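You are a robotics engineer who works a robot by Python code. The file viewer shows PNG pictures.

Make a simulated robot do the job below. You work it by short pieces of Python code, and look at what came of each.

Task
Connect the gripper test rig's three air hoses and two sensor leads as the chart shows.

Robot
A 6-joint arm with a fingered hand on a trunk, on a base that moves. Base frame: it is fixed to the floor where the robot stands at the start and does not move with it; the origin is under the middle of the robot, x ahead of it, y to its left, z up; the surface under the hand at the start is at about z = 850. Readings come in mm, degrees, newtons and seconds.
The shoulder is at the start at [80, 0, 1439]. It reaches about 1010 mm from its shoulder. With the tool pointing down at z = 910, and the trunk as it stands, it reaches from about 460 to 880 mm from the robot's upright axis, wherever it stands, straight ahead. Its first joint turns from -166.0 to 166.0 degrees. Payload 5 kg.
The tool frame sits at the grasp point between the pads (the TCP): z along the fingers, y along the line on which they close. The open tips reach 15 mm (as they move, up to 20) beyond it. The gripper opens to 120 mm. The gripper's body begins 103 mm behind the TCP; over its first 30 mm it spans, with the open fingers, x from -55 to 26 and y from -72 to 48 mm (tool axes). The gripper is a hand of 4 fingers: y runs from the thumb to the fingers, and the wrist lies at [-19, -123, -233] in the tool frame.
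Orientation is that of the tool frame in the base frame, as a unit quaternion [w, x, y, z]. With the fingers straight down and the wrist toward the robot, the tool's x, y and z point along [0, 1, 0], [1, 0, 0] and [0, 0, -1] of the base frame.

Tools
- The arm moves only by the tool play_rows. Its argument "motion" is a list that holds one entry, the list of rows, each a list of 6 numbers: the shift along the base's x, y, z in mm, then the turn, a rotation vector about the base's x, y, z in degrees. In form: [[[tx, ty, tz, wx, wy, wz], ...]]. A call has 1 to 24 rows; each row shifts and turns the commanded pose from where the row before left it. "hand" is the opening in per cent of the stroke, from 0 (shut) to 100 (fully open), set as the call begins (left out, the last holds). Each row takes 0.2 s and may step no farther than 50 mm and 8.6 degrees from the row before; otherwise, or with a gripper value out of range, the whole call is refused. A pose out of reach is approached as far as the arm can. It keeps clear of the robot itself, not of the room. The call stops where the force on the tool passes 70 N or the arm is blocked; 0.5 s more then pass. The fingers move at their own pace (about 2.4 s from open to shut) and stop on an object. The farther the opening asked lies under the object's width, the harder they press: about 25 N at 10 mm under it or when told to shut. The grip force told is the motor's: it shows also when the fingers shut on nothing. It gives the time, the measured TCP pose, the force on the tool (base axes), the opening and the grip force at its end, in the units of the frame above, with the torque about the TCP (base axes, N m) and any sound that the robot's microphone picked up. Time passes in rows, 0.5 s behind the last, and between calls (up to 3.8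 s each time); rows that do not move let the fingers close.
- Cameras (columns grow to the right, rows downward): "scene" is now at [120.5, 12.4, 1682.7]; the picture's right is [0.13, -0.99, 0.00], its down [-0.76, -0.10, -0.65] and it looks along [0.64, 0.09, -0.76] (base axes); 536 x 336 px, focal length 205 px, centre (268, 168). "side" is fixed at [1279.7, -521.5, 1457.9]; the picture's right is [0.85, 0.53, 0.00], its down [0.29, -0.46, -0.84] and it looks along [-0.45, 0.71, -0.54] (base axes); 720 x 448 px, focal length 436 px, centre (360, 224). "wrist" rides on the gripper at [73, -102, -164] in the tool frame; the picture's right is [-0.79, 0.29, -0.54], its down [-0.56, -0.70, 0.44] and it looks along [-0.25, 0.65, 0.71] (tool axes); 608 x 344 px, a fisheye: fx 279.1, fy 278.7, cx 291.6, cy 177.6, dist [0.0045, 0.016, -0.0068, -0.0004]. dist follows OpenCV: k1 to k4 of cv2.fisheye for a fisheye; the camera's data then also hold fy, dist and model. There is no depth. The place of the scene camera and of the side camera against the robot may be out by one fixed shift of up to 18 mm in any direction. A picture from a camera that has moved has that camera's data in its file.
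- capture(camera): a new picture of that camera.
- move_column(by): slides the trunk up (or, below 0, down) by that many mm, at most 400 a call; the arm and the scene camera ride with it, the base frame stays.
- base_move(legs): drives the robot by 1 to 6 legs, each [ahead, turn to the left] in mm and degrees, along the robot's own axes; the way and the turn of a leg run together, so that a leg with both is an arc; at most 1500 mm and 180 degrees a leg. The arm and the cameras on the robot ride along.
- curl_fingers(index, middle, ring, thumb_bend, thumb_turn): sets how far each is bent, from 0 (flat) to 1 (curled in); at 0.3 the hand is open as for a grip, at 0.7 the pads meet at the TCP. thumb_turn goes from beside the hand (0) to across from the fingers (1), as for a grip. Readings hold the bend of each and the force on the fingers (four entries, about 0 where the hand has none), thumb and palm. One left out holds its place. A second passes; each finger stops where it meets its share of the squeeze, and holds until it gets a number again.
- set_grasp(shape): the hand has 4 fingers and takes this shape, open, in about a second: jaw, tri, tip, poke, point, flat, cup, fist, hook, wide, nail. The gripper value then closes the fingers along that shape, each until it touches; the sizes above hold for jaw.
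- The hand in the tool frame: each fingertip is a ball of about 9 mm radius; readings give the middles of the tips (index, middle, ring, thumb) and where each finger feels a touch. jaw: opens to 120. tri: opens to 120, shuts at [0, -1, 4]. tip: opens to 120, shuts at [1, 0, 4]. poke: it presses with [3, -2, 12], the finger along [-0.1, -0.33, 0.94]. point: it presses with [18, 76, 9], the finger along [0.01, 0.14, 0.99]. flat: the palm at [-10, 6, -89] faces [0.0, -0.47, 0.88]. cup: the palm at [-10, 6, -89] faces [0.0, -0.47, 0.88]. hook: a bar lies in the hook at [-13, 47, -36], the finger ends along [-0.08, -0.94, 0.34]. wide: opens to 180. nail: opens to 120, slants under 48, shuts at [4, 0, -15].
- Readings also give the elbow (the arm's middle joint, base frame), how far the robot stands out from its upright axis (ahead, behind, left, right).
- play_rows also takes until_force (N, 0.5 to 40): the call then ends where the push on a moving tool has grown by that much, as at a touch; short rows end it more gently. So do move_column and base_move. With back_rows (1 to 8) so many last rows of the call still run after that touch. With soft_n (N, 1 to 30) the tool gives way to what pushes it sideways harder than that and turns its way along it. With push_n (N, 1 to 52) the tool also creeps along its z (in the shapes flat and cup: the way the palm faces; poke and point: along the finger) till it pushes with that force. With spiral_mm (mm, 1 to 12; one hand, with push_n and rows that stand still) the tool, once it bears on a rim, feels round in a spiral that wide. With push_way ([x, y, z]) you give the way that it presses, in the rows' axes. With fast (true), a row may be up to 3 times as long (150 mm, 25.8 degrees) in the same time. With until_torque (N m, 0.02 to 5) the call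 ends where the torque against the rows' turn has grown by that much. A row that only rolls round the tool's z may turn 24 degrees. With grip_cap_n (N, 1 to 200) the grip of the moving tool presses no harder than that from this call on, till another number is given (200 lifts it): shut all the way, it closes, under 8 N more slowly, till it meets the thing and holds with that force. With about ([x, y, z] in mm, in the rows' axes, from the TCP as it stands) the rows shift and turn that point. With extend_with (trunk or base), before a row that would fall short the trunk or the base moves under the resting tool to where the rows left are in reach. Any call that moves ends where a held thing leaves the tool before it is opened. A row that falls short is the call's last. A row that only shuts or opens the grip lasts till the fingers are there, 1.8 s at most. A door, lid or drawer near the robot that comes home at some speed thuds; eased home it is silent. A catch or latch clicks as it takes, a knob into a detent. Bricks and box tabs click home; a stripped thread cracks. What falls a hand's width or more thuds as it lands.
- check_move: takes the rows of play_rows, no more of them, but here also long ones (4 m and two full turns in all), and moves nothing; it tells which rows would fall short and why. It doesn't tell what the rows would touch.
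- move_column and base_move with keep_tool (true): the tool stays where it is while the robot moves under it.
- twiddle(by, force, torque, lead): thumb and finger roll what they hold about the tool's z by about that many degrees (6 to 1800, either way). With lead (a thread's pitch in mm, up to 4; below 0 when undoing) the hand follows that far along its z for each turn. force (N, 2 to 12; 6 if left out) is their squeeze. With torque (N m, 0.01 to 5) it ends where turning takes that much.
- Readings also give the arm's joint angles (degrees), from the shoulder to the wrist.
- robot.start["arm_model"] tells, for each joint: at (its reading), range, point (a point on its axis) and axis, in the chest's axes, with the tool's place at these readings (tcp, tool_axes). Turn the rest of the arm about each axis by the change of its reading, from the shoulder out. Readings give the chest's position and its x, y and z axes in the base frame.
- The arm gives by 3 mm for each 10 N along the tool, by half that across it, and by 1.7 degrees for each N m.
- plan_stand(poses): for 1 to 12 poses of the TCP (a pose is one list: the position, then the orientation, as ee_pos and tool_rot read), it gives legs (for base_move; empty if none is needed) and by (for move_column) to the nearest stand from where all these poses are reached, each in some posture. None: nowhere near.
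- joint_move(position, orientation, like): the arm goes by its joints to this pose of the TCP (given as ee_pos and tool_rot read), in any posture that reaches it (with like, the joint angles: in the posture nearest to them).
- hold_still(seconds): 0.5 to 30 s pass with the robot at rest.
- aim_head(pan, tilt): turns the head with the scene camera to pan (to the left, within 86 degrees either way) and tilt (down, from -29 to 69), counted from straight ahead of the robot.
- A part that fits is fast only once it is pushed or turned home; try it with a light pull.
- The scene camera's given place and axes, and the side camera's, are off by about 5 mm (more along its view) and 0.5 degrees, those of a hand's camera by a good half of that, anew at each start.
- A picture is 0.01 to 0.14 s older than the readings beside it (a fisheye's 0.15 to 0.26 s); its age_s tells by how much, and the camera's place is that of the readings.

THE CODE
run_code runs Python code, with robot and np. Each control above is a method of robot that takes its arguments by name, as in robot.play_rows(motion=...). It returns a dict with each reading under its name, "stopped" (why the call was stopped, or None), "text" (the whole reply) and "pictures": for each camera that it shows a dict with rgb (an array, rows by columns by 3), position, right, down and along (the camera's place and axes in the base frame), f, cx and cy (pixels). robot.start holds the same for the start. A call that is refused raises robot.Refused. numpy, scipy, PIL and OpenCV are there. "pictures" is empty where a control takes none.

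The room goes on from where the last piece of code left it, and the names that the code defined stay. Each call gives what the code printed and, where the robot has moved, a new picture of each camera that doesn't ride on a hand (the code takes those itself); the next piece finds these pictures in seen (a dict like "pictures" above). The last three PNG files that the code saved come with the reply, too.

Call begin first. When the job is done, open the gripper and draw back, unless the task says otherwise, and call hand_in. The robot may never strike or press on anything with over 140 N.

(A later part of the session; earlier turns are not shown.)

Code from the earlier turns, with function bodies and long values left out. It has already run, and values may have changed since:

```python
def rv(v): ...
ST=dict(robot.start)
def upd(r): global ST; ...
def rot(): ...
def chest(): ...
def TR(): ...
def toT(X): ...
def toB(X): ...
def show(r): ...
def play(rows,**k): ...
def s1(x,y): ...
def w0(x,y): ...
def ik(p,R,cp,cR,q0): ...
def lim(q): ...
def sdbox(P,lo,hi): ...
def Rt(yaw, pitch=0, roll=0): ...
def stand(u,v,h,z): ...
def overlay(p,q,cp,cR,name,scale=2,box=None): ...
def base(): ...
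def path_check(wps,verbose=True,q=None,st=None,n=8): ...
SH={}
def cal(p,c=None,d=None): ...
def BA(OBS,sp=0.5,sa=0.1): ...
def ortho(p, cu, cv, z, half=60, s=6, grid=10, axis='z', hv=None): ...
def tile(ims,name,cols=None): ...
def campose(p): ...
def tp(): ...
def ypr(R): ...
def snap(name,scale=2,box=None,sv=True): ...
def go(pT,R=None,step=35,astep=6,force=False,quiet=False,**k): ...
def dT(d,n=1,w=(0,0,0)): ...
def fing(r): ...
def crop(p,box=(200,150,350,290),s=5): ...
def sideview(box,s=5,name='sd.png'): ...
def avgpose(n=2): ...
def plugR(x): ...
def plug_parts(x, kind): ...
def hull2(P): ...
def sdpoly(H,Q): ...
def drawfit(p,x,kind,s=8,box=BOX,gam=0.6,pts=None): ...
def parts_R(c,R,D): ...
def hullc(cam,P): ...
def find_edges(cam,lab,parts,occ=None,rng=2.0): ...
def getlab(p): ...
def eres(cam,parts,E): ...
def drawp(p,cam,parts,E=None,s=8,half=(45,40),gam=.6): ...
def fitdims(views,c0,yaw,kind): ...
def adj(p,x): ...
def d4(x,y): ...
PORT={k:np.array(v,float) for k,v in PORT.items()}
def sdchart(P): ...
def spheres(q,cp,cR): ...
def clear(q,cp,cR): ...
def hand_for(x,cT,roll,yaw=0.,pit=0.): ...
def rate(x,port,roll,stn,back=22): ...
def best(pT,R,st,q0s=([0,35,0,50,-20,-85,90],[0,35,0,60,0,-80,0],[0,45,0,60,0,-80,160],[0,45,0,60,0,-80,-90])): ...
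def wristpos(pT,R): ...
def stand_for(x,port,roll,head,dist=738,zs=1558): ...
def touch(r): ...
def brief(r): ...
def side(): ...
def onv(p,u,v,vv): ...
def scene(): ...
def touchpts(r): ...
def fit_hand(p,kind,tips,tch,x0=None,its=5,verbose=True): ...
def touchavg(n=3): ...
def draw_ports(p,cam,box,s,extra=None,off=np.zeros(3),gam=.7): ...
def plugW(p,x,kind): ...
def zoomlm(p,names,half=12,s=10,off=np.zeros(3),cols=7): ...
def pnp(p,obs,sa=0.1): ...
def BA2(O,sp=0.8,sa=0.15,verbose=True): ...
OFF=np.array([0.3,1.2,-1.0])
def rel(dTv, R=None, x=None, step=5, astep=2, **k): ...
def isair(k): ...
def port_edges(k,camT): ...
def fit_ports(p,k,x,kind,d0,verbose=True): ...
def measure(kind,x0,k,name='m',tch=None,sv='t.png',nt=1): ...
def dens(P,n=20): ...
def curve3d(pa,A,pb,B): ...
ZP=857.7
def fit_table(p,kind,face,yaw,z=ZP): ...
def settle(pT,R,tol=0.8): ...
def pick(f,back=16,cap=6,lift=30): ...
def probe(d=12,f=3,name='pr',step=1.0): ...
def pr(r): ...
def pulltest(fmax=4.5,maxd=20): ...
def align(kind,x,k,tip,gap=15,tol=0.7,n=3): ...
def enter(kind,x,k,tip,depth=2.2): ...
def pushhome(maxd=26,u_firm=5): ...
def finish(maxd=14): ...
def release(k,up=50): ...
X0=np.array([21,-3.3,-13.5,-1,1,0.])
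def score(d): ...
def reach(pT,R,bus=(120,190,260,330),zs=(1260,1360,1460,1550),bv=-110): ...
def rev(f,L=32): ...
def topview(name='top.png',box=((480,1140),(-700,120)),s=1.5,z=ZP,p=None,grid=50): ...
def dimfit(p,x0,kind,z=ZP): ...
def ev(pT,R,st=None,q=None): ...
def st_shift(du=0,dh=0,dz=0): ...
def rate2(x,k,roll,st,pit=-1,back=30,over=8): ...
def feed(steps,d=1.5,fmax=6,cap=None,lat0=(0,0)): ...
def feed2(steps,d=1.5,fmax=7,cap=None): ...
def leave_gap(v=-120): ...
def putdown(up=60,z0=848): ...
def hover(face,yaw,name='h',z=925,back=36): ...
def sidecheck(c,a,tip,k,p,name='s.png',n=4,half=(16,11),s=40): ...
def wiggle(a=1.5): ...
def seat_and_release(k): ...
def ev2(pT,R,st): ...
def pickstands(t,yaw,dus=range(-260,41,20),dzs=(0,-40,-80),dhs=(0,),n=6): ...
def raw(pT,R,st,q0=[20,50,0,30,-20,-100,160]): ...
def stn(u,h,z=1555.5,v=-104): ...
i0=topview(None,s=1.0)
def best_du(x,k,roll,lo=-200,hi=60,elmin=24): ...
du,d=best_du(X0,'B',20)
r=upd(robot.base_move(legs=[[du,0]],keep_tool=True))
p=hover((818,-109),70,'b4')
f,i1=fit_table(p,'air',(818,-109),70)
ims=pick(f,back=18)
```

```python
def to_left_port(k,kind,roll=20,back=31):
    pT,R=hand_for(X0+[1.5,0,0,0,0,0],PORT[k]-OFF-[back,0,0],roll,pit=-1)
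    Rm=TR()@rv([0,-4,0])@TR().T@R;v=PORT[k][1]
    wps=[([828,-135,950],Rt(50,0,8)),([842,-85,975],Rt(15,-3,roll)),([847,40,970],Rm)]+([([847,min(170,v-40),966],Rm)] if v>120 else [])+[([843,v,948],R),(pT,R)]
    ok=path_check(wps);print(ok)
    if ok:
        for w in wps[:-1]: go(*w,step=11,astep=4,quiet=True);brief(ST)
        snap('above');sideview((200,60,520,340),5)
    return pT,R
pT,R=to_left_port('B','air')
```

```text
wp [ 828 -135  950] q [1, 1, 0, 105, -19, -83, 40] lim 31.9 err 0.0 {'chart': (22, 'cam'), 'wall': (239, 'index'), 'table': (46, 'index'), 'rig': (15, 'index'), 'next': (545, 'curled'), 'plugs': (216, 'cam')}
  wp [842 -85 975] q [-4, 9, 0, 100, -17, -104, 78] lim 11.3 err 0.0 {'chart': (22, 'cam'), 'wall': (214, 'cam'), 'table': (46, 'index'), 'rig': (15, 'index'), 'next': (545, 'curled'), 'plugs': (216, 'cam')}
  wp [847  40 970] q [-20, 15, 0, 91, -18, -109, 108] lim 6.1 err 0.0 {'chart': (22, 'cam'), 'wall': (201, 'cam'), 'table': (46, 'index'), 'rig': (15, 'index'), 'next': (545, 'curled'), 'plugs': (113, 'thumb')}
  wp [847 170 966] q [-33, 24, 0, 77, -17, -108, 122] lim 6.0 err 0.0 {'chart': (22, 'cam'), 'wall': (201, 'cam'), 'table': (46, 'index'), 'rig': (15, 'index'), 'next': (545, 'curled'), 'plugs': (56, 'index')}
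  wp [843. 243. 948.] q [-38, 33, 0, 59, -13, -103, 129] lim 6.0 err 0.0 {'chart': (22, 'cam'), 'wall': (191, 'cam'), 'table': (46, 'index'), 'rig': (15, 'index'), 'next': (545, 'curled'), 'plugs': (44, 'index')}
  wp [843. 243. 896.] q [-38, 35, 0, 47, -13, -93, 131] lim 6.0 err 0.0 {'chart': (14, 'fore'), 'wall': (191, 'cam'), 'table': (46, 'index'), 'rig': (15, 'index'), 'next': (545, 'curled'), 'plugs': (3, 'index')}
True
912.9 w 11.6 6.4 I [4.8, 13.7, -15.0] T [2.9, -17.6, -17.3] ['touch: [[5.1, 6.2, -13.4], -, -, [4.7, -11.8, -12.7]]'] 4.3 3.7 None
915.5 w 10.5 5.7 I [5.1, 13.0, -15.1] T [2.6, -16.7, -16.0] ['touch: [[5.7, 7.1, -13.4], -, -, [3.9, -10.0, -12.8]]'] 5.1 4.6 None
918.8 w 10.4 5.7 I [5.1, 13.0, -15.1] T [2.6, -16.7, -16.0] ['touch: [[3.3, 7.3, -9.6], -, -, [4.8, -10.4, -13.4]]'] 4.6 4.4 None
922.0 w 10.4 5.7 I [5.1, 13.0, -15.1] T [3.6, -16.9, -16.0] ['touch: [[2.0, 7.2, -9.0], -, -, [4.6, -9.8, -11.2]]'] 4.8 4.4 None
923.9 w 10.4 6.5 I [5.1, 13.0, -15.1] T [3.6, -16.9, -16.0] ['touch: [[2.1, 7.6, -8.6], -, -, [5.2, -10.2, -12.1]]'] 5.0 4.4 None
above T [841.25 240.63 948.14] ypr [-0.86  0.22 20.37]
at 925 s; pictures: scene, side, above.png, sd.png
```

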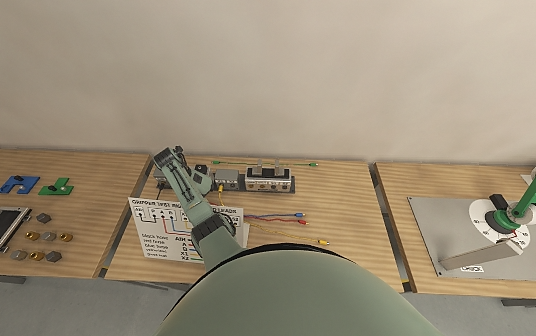

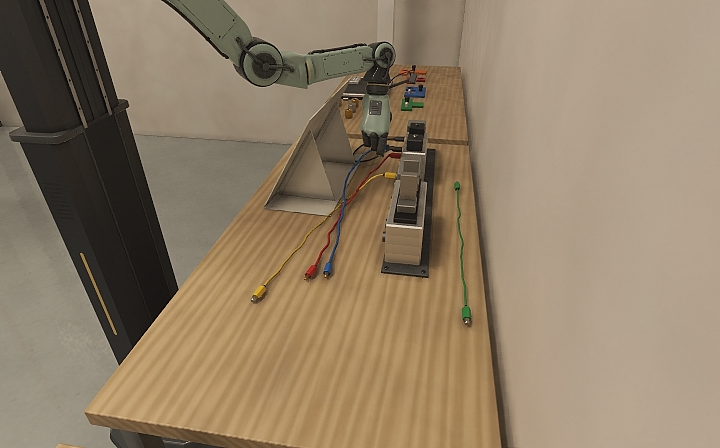

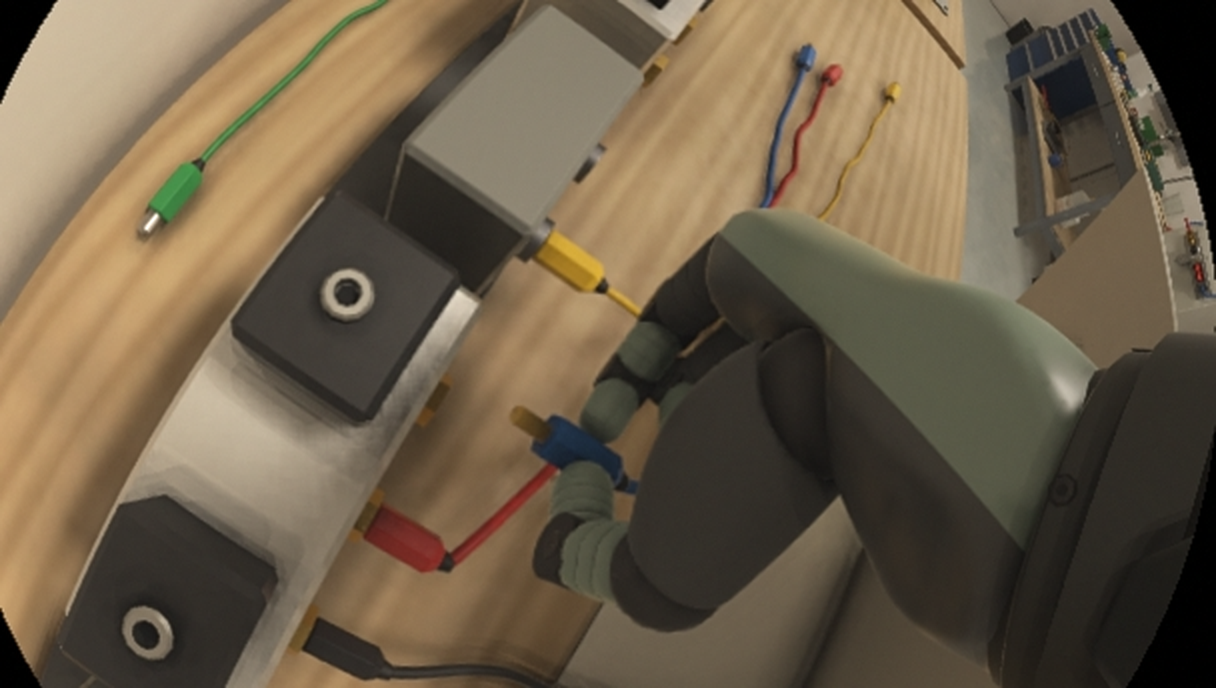

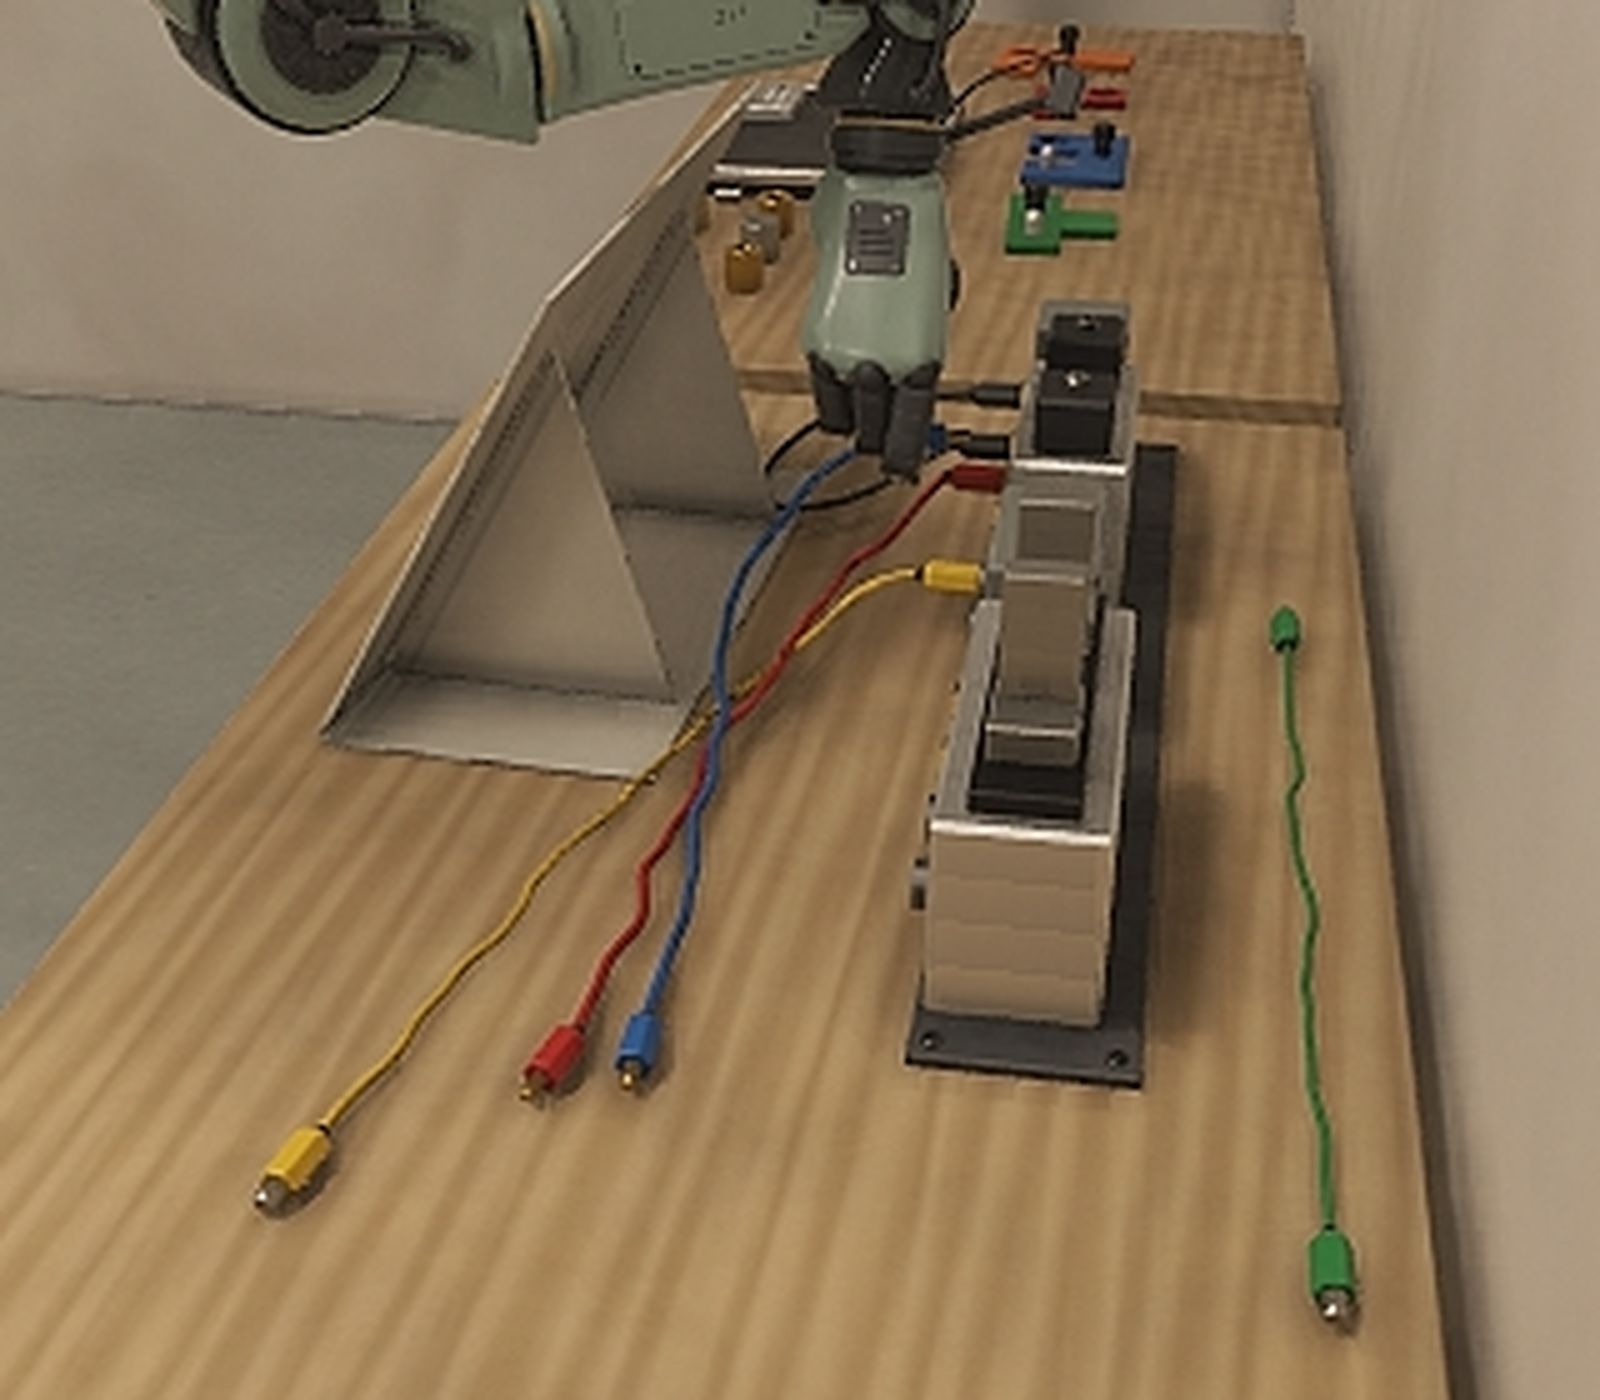

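```python
pT,R=hand_for(np.array([22.8,-3.5,-10,-1,1,0]),PORT['B']-OFF-[30,0,0],18,pit=-1)
go(pT,R,step=6,until_force=6)
x,c,a,tip=measure('air',X0+[1.5,0,3,0,0,0],'B','mB',nt=2);brief(ST)
sidecheck(c,a,tip,'B',SH['mB'],half=(20,20),s=24)
```

```text
stop: None | T [844.18 240.45 898.4 ] F [ 0.21  0.24 -0.4 ] tq [ 0.01 -0.02  0.02] w 10.0 6.4 q [-38.1, 36.5, 0.0, 44.5, -14.3, -94.0, 131.5] t 927.0
   > touch: [[1.8, 6.7, -8.6], -, -, [3.8, -9.7, -11.8]]
   > joints allow a turn about the tool's z of: [20.0, -210.0]
mB T [844.92 240.85 900.05] ypr [-0.69  0.32 17.67]
  fit 71.0 [ 22.95  -4.53 -12.82  -6.51   8.18  -0.46]
  fit 71.0 [ 22.96  -4.53 -12.83  -6.52   8.17  -0.5 ]
  fit 71.0 [ 23.    -4.68 -13.08  -6.85   8.53  -1.32]
  tip [ 36.72  -6.1  -14.81] touch mid [  3.05  -2.23 -10.95]
  port reg d [-0.24  1.72 -1.46] prior [-0.15  1.74 -1.52] n 23
axis yaw,pitch-up [3.11 9.47] TIP-PORT [-15.6    0.98   5.46]
928.5 w 10.0 5.4 I [5.5, 13.9, -14.2] T [3.4, -16.7, -16.0] ['touch: [[2.6, 5.5, -9.5], -, -, [4.4, -10.1, -13.1]]'] 5.2 4.6 None
at 929 s; pictures: scene, side, t.png, s.png
```

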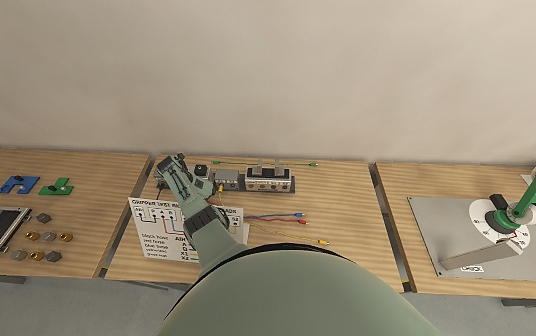

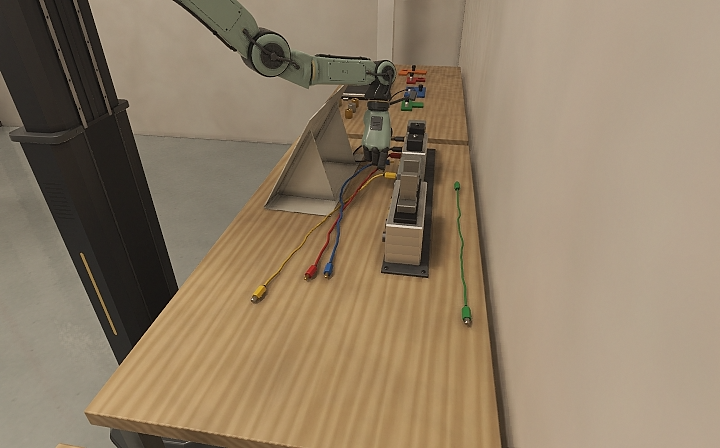

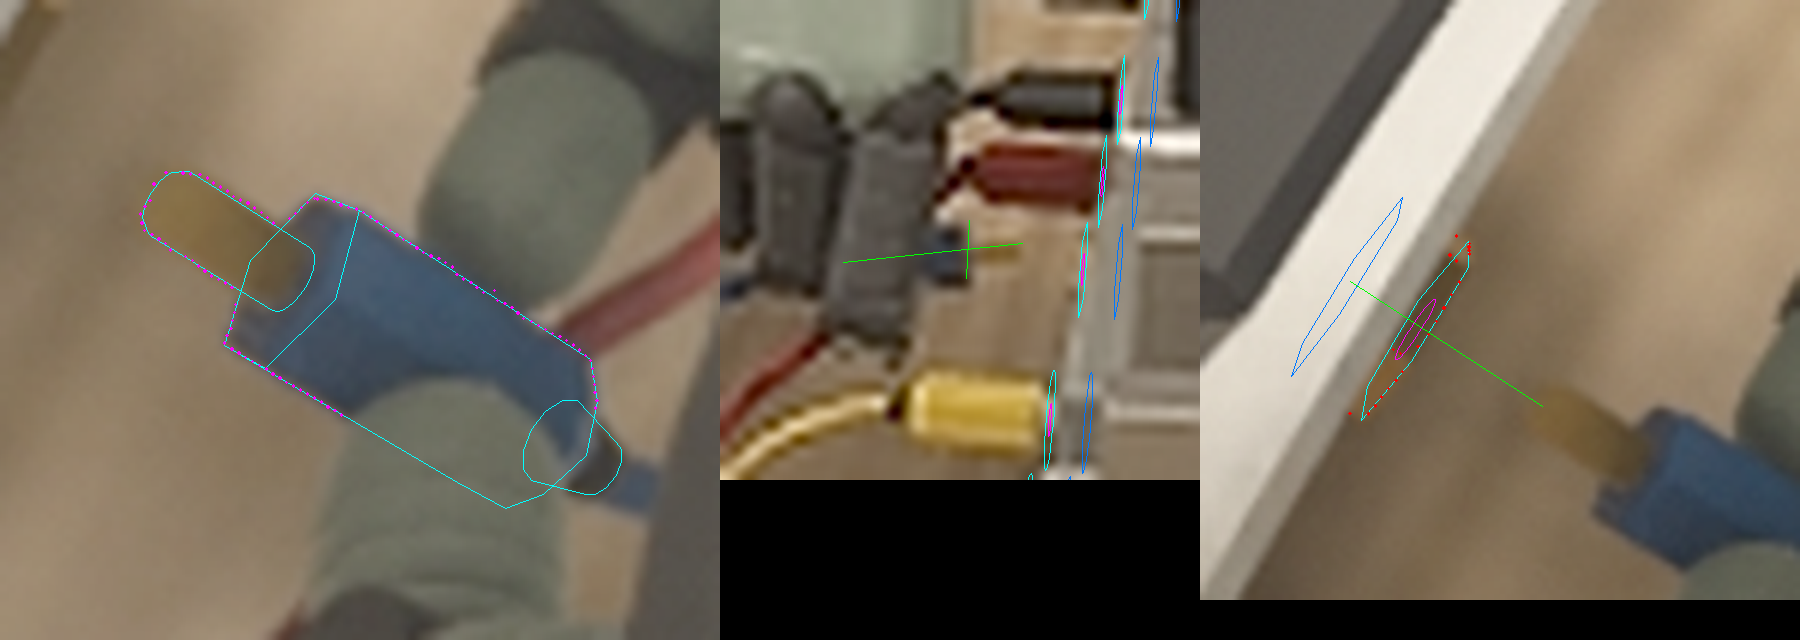

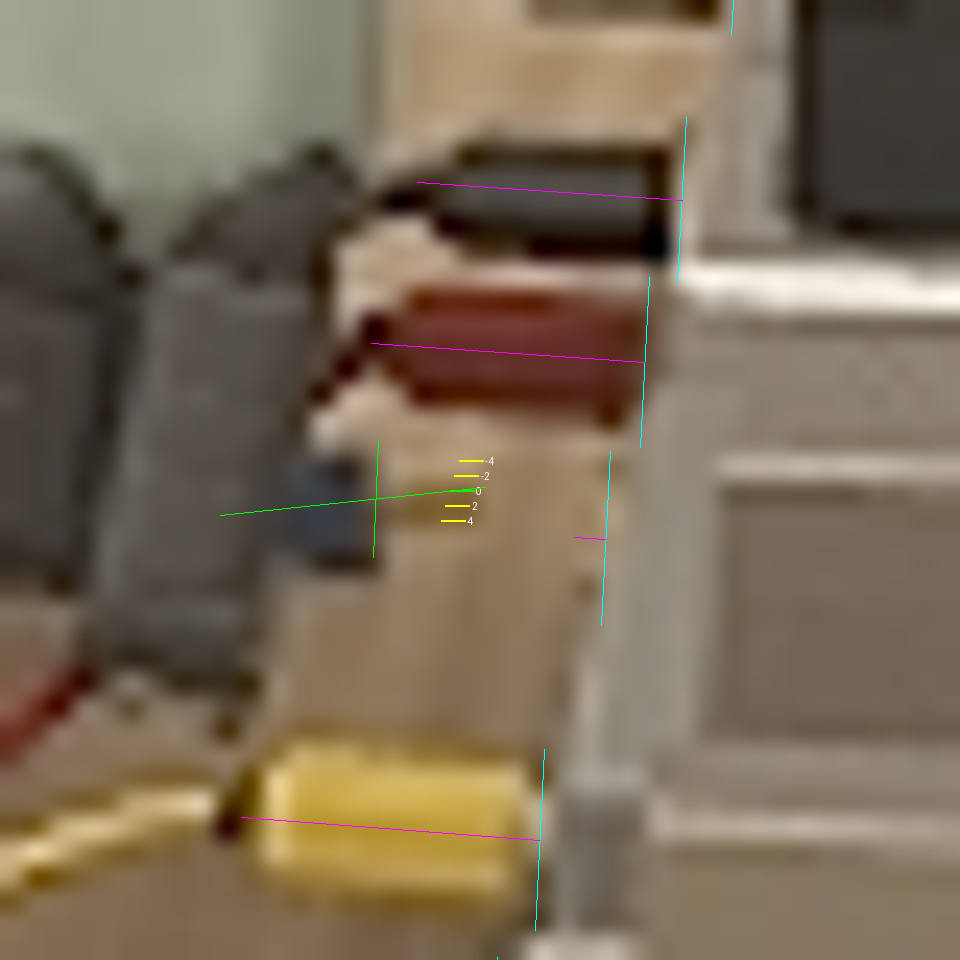

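```python
p0,R0=tp()
tipr=tip+np.array([-.3,-.3,-1.6])
r=rel(PORT['B']-[14,0,0]-tipr+[0,.5,0],TR()@rv([0,0,-2])@rv([0,1.5,0])@TR().T@R0,x,step=2);brief(r)
x,c,a,tip=measure('air',x,'B','mBb',nt=1);brief(ST)
sidecheck(c,a,tip,'B',SH['mBb'],half=(20,20),s=24)
```

```text
929.5 w 10.0 6.1 I [5.5, 13.9, -14.2] T [3.4, -16.7, -16.0] ['touch: [[1.8, 6.7, -9.6], -, -, [4.1, -10.3, -12.5]]'] 5.2 4.7 None
mBb T [845.35 242.57 897.25] ypr [-3.06  2.16 17.66]
  fit 72.9 [ 22.84  -3.77 -11.53  -4.96   5.63   0.13]
  fit 72.8 [ 22.84  -3.76 -11.52  -4.93   5.66   0.12]
  fit 72.7 [ 22.84  -3.77 -11.52  -4.93   5.63   0.14]
  tip [ 36.72  -4.98 -12.9 ] touch mid [  2.27  -1.8  -10.35]
  port reg d [-1.42  0.88 -2.01] prior [ 0.65  0.57 -2.02] n 10
axis yaw,pitch-up [0.6  4.82] TIP-PORT [-15.98   0.19  -1.19]
930.5 w 9.8 5.9 I [5.0, 12.4, -15.0] T [3.4, -16.7, -16.0] ['touch: [[1.1, 6.4, -8.7], -, -, [3.5, -9.8, -11.8]]'] 5.2 4.7 None
at 930 s; pictures: scene, side, t.png, s.png
```

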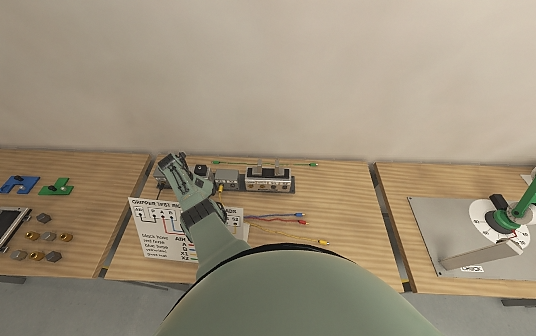

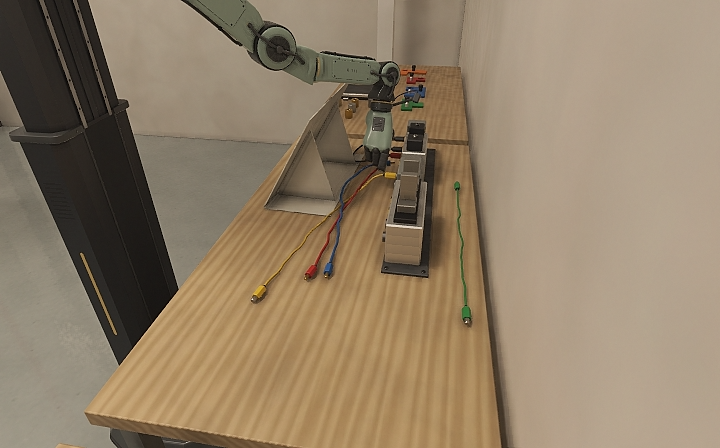

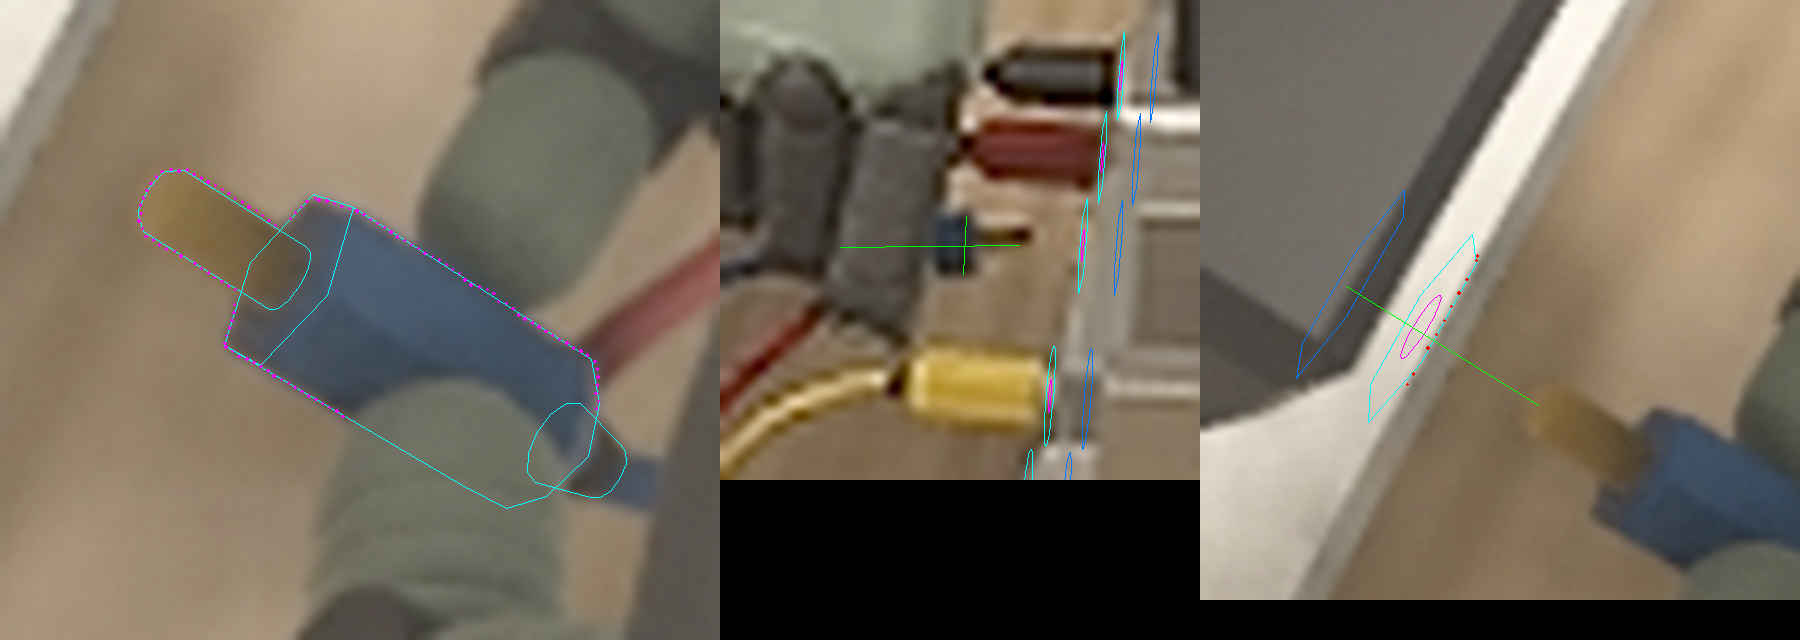

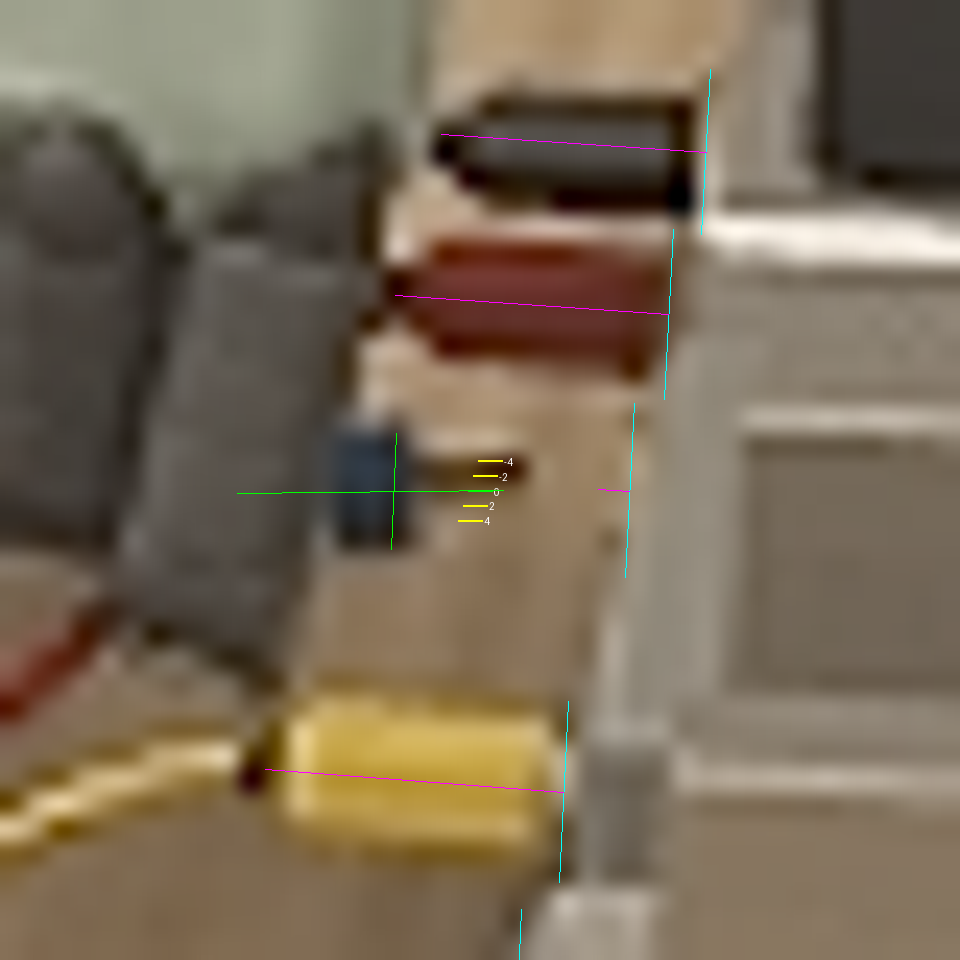

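```python
x,c,a,tip=enter('air',x,'B',PORT['B']+[-14.2,0,-0.4]);brief(ST)
r=play(dT([0.5,0.3,2.2],2)+[[0]*6]*2,grip_cap_n=8);pr(r);feed2(3,fmax=4.2)
x,c,a,tip=measure('air',x,'B','mBc',nt=1,sv='t3.png');brief(ST)
```

```text
u 860.8 F [-1.43 -0.81 -0.25] w 9.8 6.4 ff [5.9, 0.0, 0.0, 0.0, 4.3, 0.0] ['touch: [[1.9, 6.3, -9.1], -, -, [4.7, -10.0, -11.9]]']
enB T [862.51 243.01 895.58] ypr [-3.12  2.13 17.69]
  fit 61.3 [ 22.44  -3.87 -11.7   -5.02   7.22  -0.96]
  fit 61.2 [ 22.43  -3.86 -11.68  -4.99   7.19  -0.96]
  fit 61.1 [ 22.44  -3.86 -11.68  -4.99   7.15  -0.95]
  tip [ 36.27  -5.09 -13.46] touch mid [  2.95  -2.2  -10.5 ]
  few port edges
  port reg d [-0.53  0.2  -0.69] prior [-0.53  0.2  -0.69] n 0
axis yaw,pitch-up [0.09 6.37] TIP-PORT [ 1.64 -0.14 -0.93]
pinch - port [-31.1   -0.19  -4.59]
934.1 w 9.8 5.8 I [5.0, 12.4, -15.0] T [3.4, -16.7, -16.0] ['touch: [[2.1, 6.2, -9.1], -, -, [3.2, -10.9, -11.7]]'] 6.0 4.1 None
u 863.6 F [-1.31 -0.84 -0.14] w 9.8 8.4 ff [6.2, 0.0, 0.1, 0.0, 5.0, 0.0] ['touch: [[1.5, 5.6, -8.7], -, -, [3.9, -9.9, -11.9]]']
u 865.2 F [-2.96 -0.72 -0.43] w 9.8 8.3 ff [6.5, 0.0, 0.1, 0.0, 5.0, 0.0] ['touch: [[2.2, 5.3, -8.7], -, -, [3.6, -9.8, -11.4]]']
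u 864.4 F [-3.9  -0.38 -0.13] w 9.7 7.3 ff [6.5, 0.1, 0.1, 0.0, 4.9, 0.1] ['touch: [[2.8, 6.1, -9.1], -, -, [2.3, -10.4, -12.9]]']
u 866.8 F [-4.22 -0.81 -0.16] w 8.9 7.9 ff [6.6, 0.0, 0.0, 0.0, 5.9, 0.0] ['touch: [[1.3, 6.2, -8.9], -, -, [3.2, -10.3, -10.6]]']
mBc T [867.24 243.76 899.22] ypr [-3.02  2.08 17.57]
  fit 47.1 [21.24 -2.18 -8.93  0.04  0.59 -5.98]
  fit 46.8 [21.24 -2.09 -8.76  0.28  0.14 -5.96]
  fit 45.3 [21.04 -2.19 -8.95 -0.85  1.81 -6.01]
  tip [35.24 -2.17 -9.08] touch mid [  2.35  -1.53 -10.1 ]
  few port edges
  port reg d [ 0.15 -0.03 -0.91] prior [ 0.15 -0.03 -0.91] n 0
axis yaw,pitch-up [-2.61 -1.43] TIP-PORT [ 5.76 -0.93 -2.5 ]
939.3 w 8.6 8.0 I [5.2, 11.2, -14.8] T [3.4, -16.7, -16.0] ['touch: [[1.9, 6.5, -8.7], -, -, [3.0, -10.2, -11.1]]'] 6.6 5.9 None
at 939 s; pictures: scene, side, t2.png, t.png, t3.png
```

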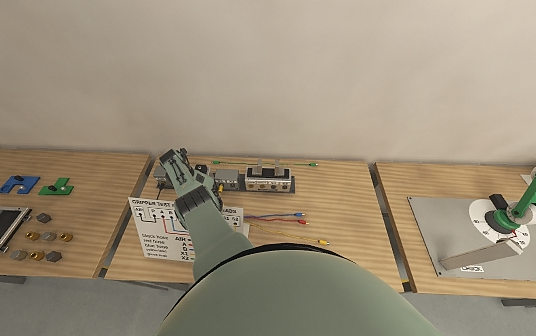

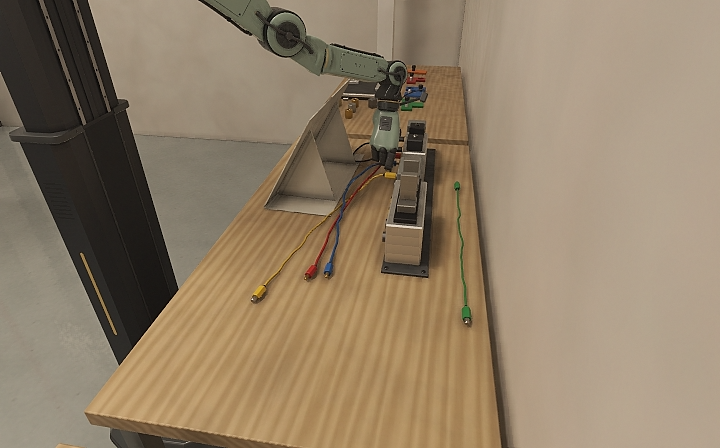

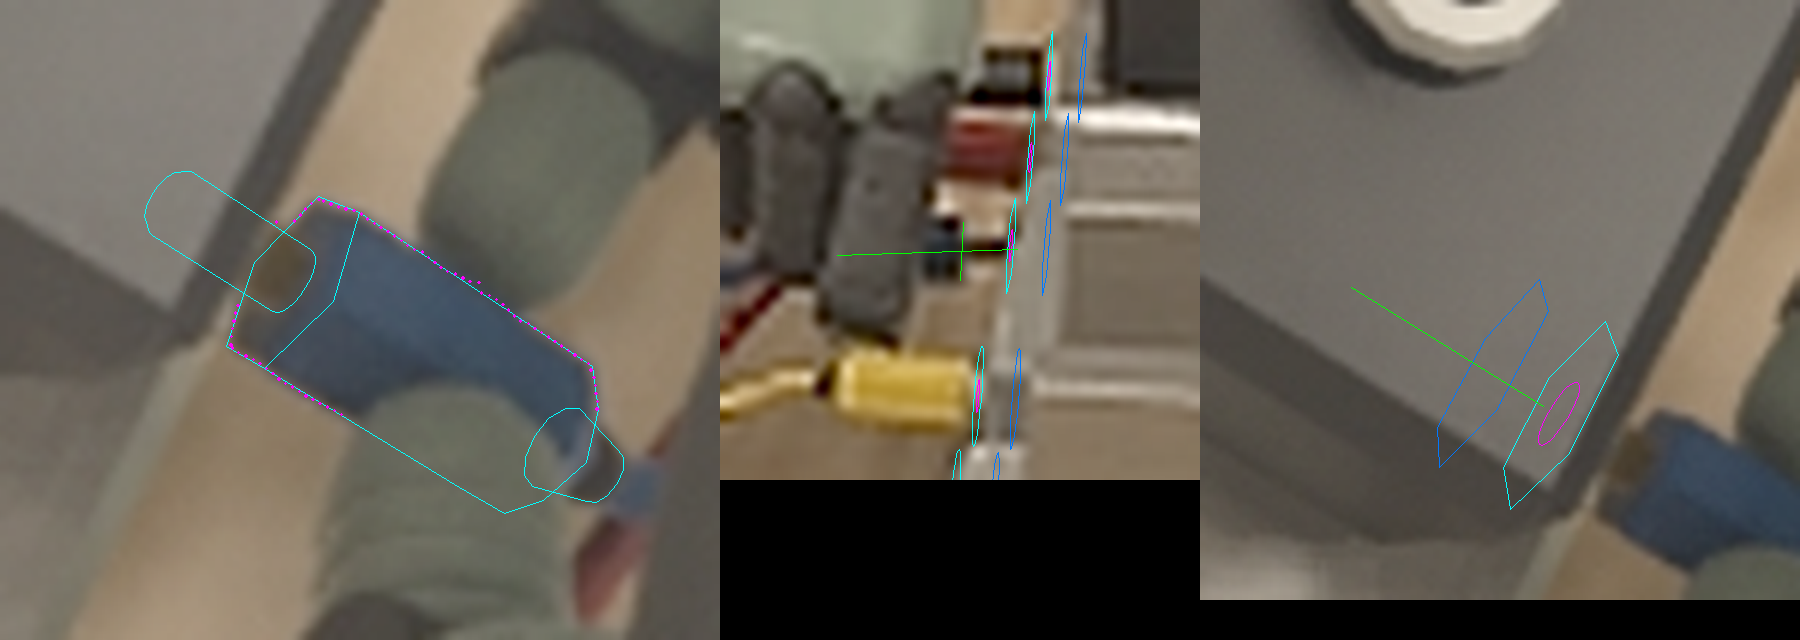

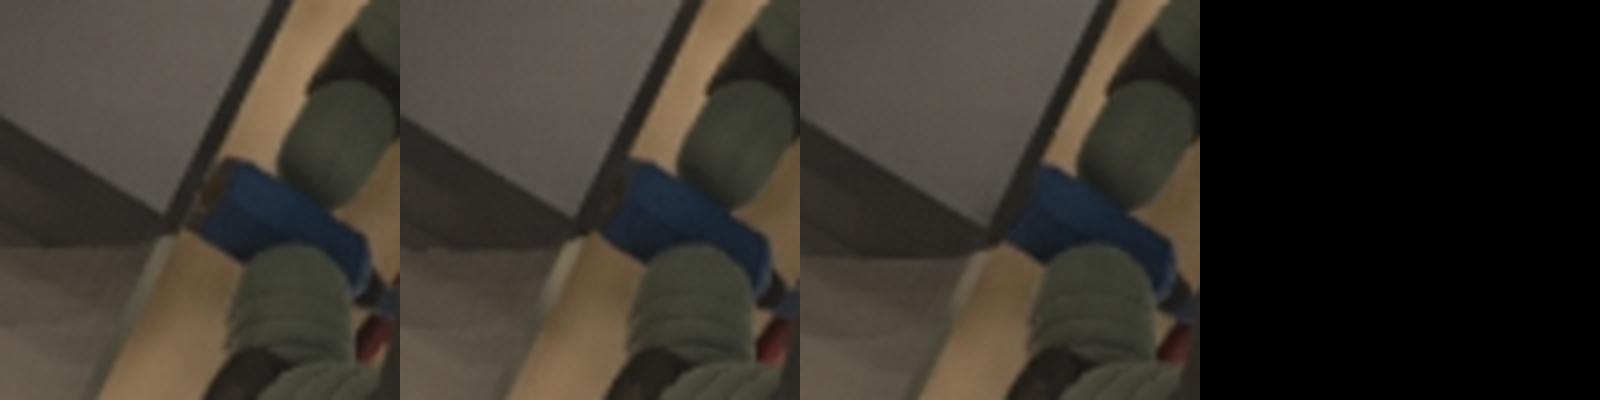

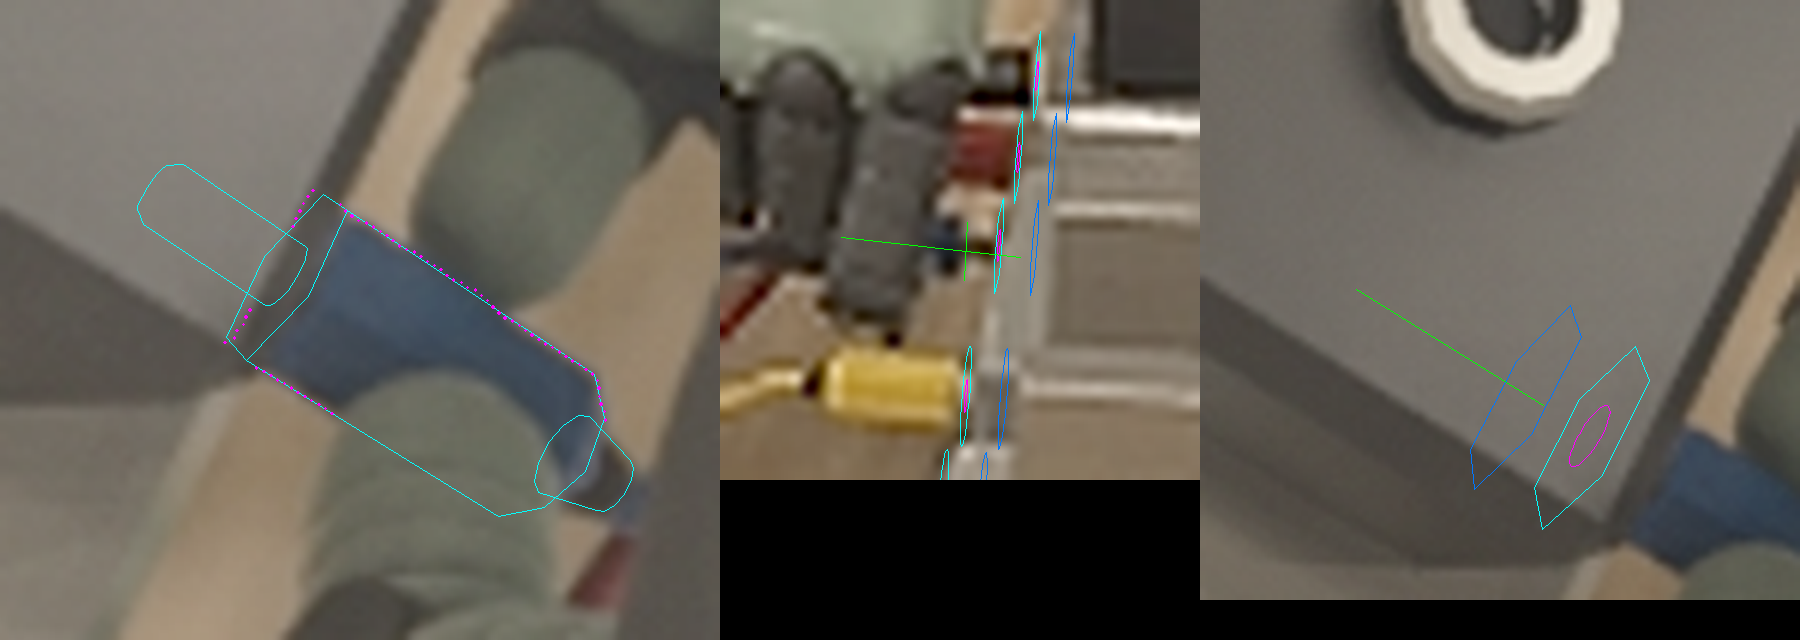

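```python
r=play(dT([0,-0.5,1.0],1)+[[0]*6]*3,grip_cap_n=18);pr(r)
r=feed2(13,fmax=17)
if 'heard' in r['text']:
    if seat_and_release('B'): p=snap('b5')
```

```text
u 868.1 F [-2.74 -0.66  0.72] w 7.4 17.9 ff [19.7, 0.0, 0.0, 0.0, 18.3, 0.0] ['touch: [[1.7, 6.3, -8.6], -, -, [0.8, -9.7, -9.9]]']
u 868.2 F [-3.16 -0.27  1.17] w 7.3 17.6 ff [18.8, 0.0, 0.1, 0.1, 18.4, 0.0] ['touch: [[2.8, 5.7, -8.7], -, -, [1.3, -9.3, -8.8]]']
u 868.9 F [-5.19 -0.18  1.38] w 7.3 18.0 ff [19.0, 0.0, 0.1, 0.0, 18.2, 0.0] ['touch: [[1.1, 6.3, -8.8], -, -, [1.0, -9.4, -8.9]]']
u 868.9 F [-7.04 -1.18  0.83] w 7.4 18.3 ff [15.9, 0.1, 0.1, 0.1, 16.4, 0.1] ['touch: [[7.3, 5.7, -9.9], -, -, [3.5, -9.5, -10.2]]']
u 868.2 F [-9.56 -0.75  0.3 ] w 7.3 17.5 ff [16.1, 0.1, 0.0, 0.0, 16.2, 0.0] ['touch: [[5.6, 6.6, -10.4], -, -, [3.9, -8.7, -10.1]]']
u 868.4 F [-13.96  -1.19   1.45] w 6.6 18.2 ff [19.0, 0.1, 0.0, 0.0, 18.4, 0.0] ['touch: [[11.4, 5.5, -9.0], -, -, [5.3, -9.7, -10.2]]']
u 871.0 F [-15.61  -0.97   0.18] w 6.8 18.1 ff [18.9, 0.0, 0.0, 0.0, 18.3, 0.1] ['touch: [[11.1, 4.8, -8.9], -, -, [4.5, -9.5, -9.9]]']
u 871.2 F [-17.09  -0.38   1.69] w 6.7 18.0 ff [18.6, 0.1, 0.1, 0.1, 19.4, 0.0] ['touch: [[10.7, 5.2, -8.9], -, -, [3.9, -10.3, -10.6]]']
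at 948 s; pictures: scene, side, t.png
```

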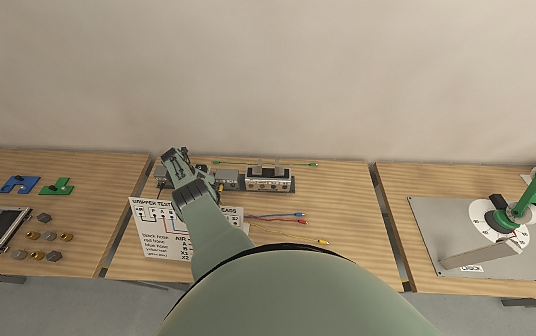

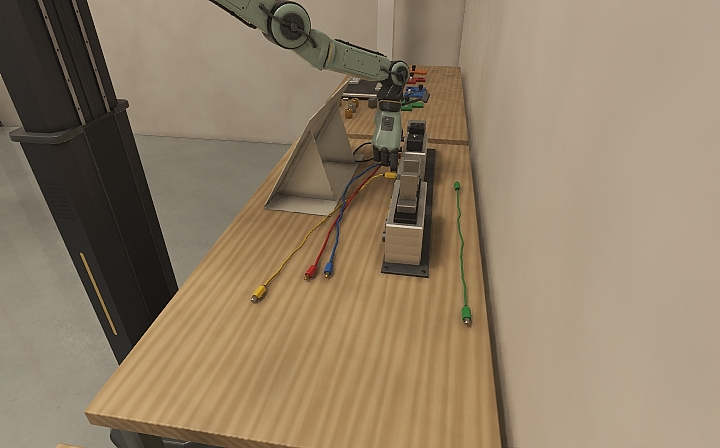

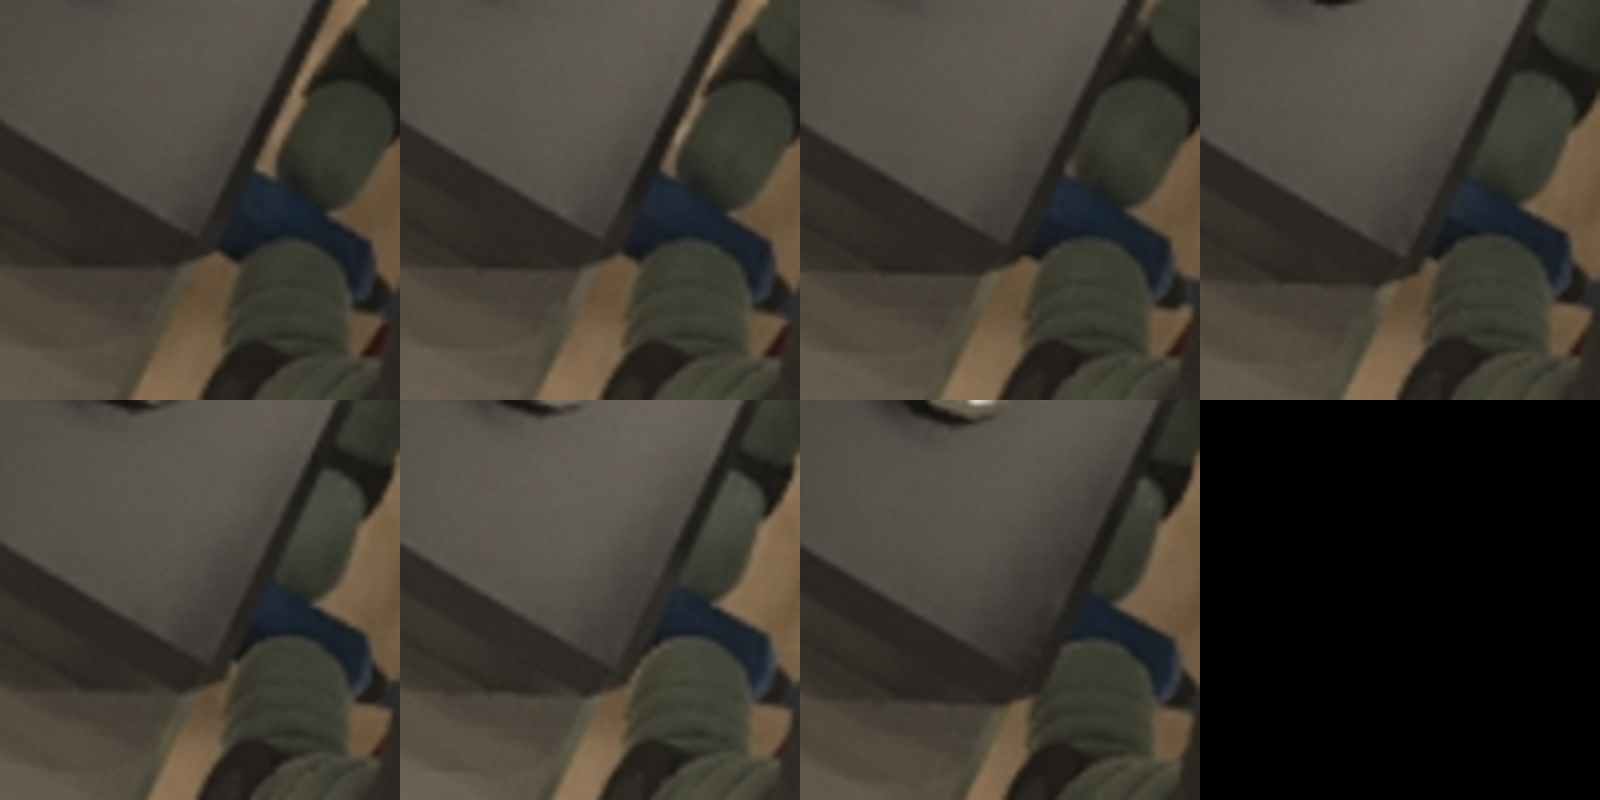

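```python
r=upd(robot.hold_still(seconds=1.5));show(r);print(r['fingertips'],r['finger forces'],toT(r['mean force']))
tq=np.mean([toT(upd(robot.hold_still(seconds=.5))['wrist_torque']) for i in range(3)],0);print(tq)
p=snap('b5');sideview((350,120,430,200),12)
print(clear(np.array(ST['joint angles']),*chest()))
```

```text
stop: None | T [871.37 239.47 900.  ] F [-16.62  -1.45   2.2 ] tq [ 0.02 -0.17 -0.09] w 6.7 17.8 q [-35.8, 47.7, 0.0, 22.7, -13.3, -85.2, 133.0] t 949.6
   > mean force: [-15.3, -7.13, 1.7]
   > touch: [[9.9, 5.1, -8.8], -, -, [3.9, -10.4, -9.9]]
[[10.1, 10.4, -14.0], [-11.4, -2.9, -69.9], [-33.8, -4.3, -77.4], [3.3, -15.9, -16.6]] [19.0, 0.1, 0.0, 0.1, 20.1, 0.1] [-16.86  -0.73   1.7 ]
[-0.01 -0.14 -0.05]
b5 T [871.54 240.88 899.46] ypr [-3.23  2.4  17.43]
{'chart': (55, 'fore'), 'wall': (157, 'cam'), 'table': (54, 'index'), 'rig': (10, 'index'), 'next': (653, 'upper'), 'plugs': (6, 'index')}
at 952 s; pictures: scene, side, b5.png, sd.png
```

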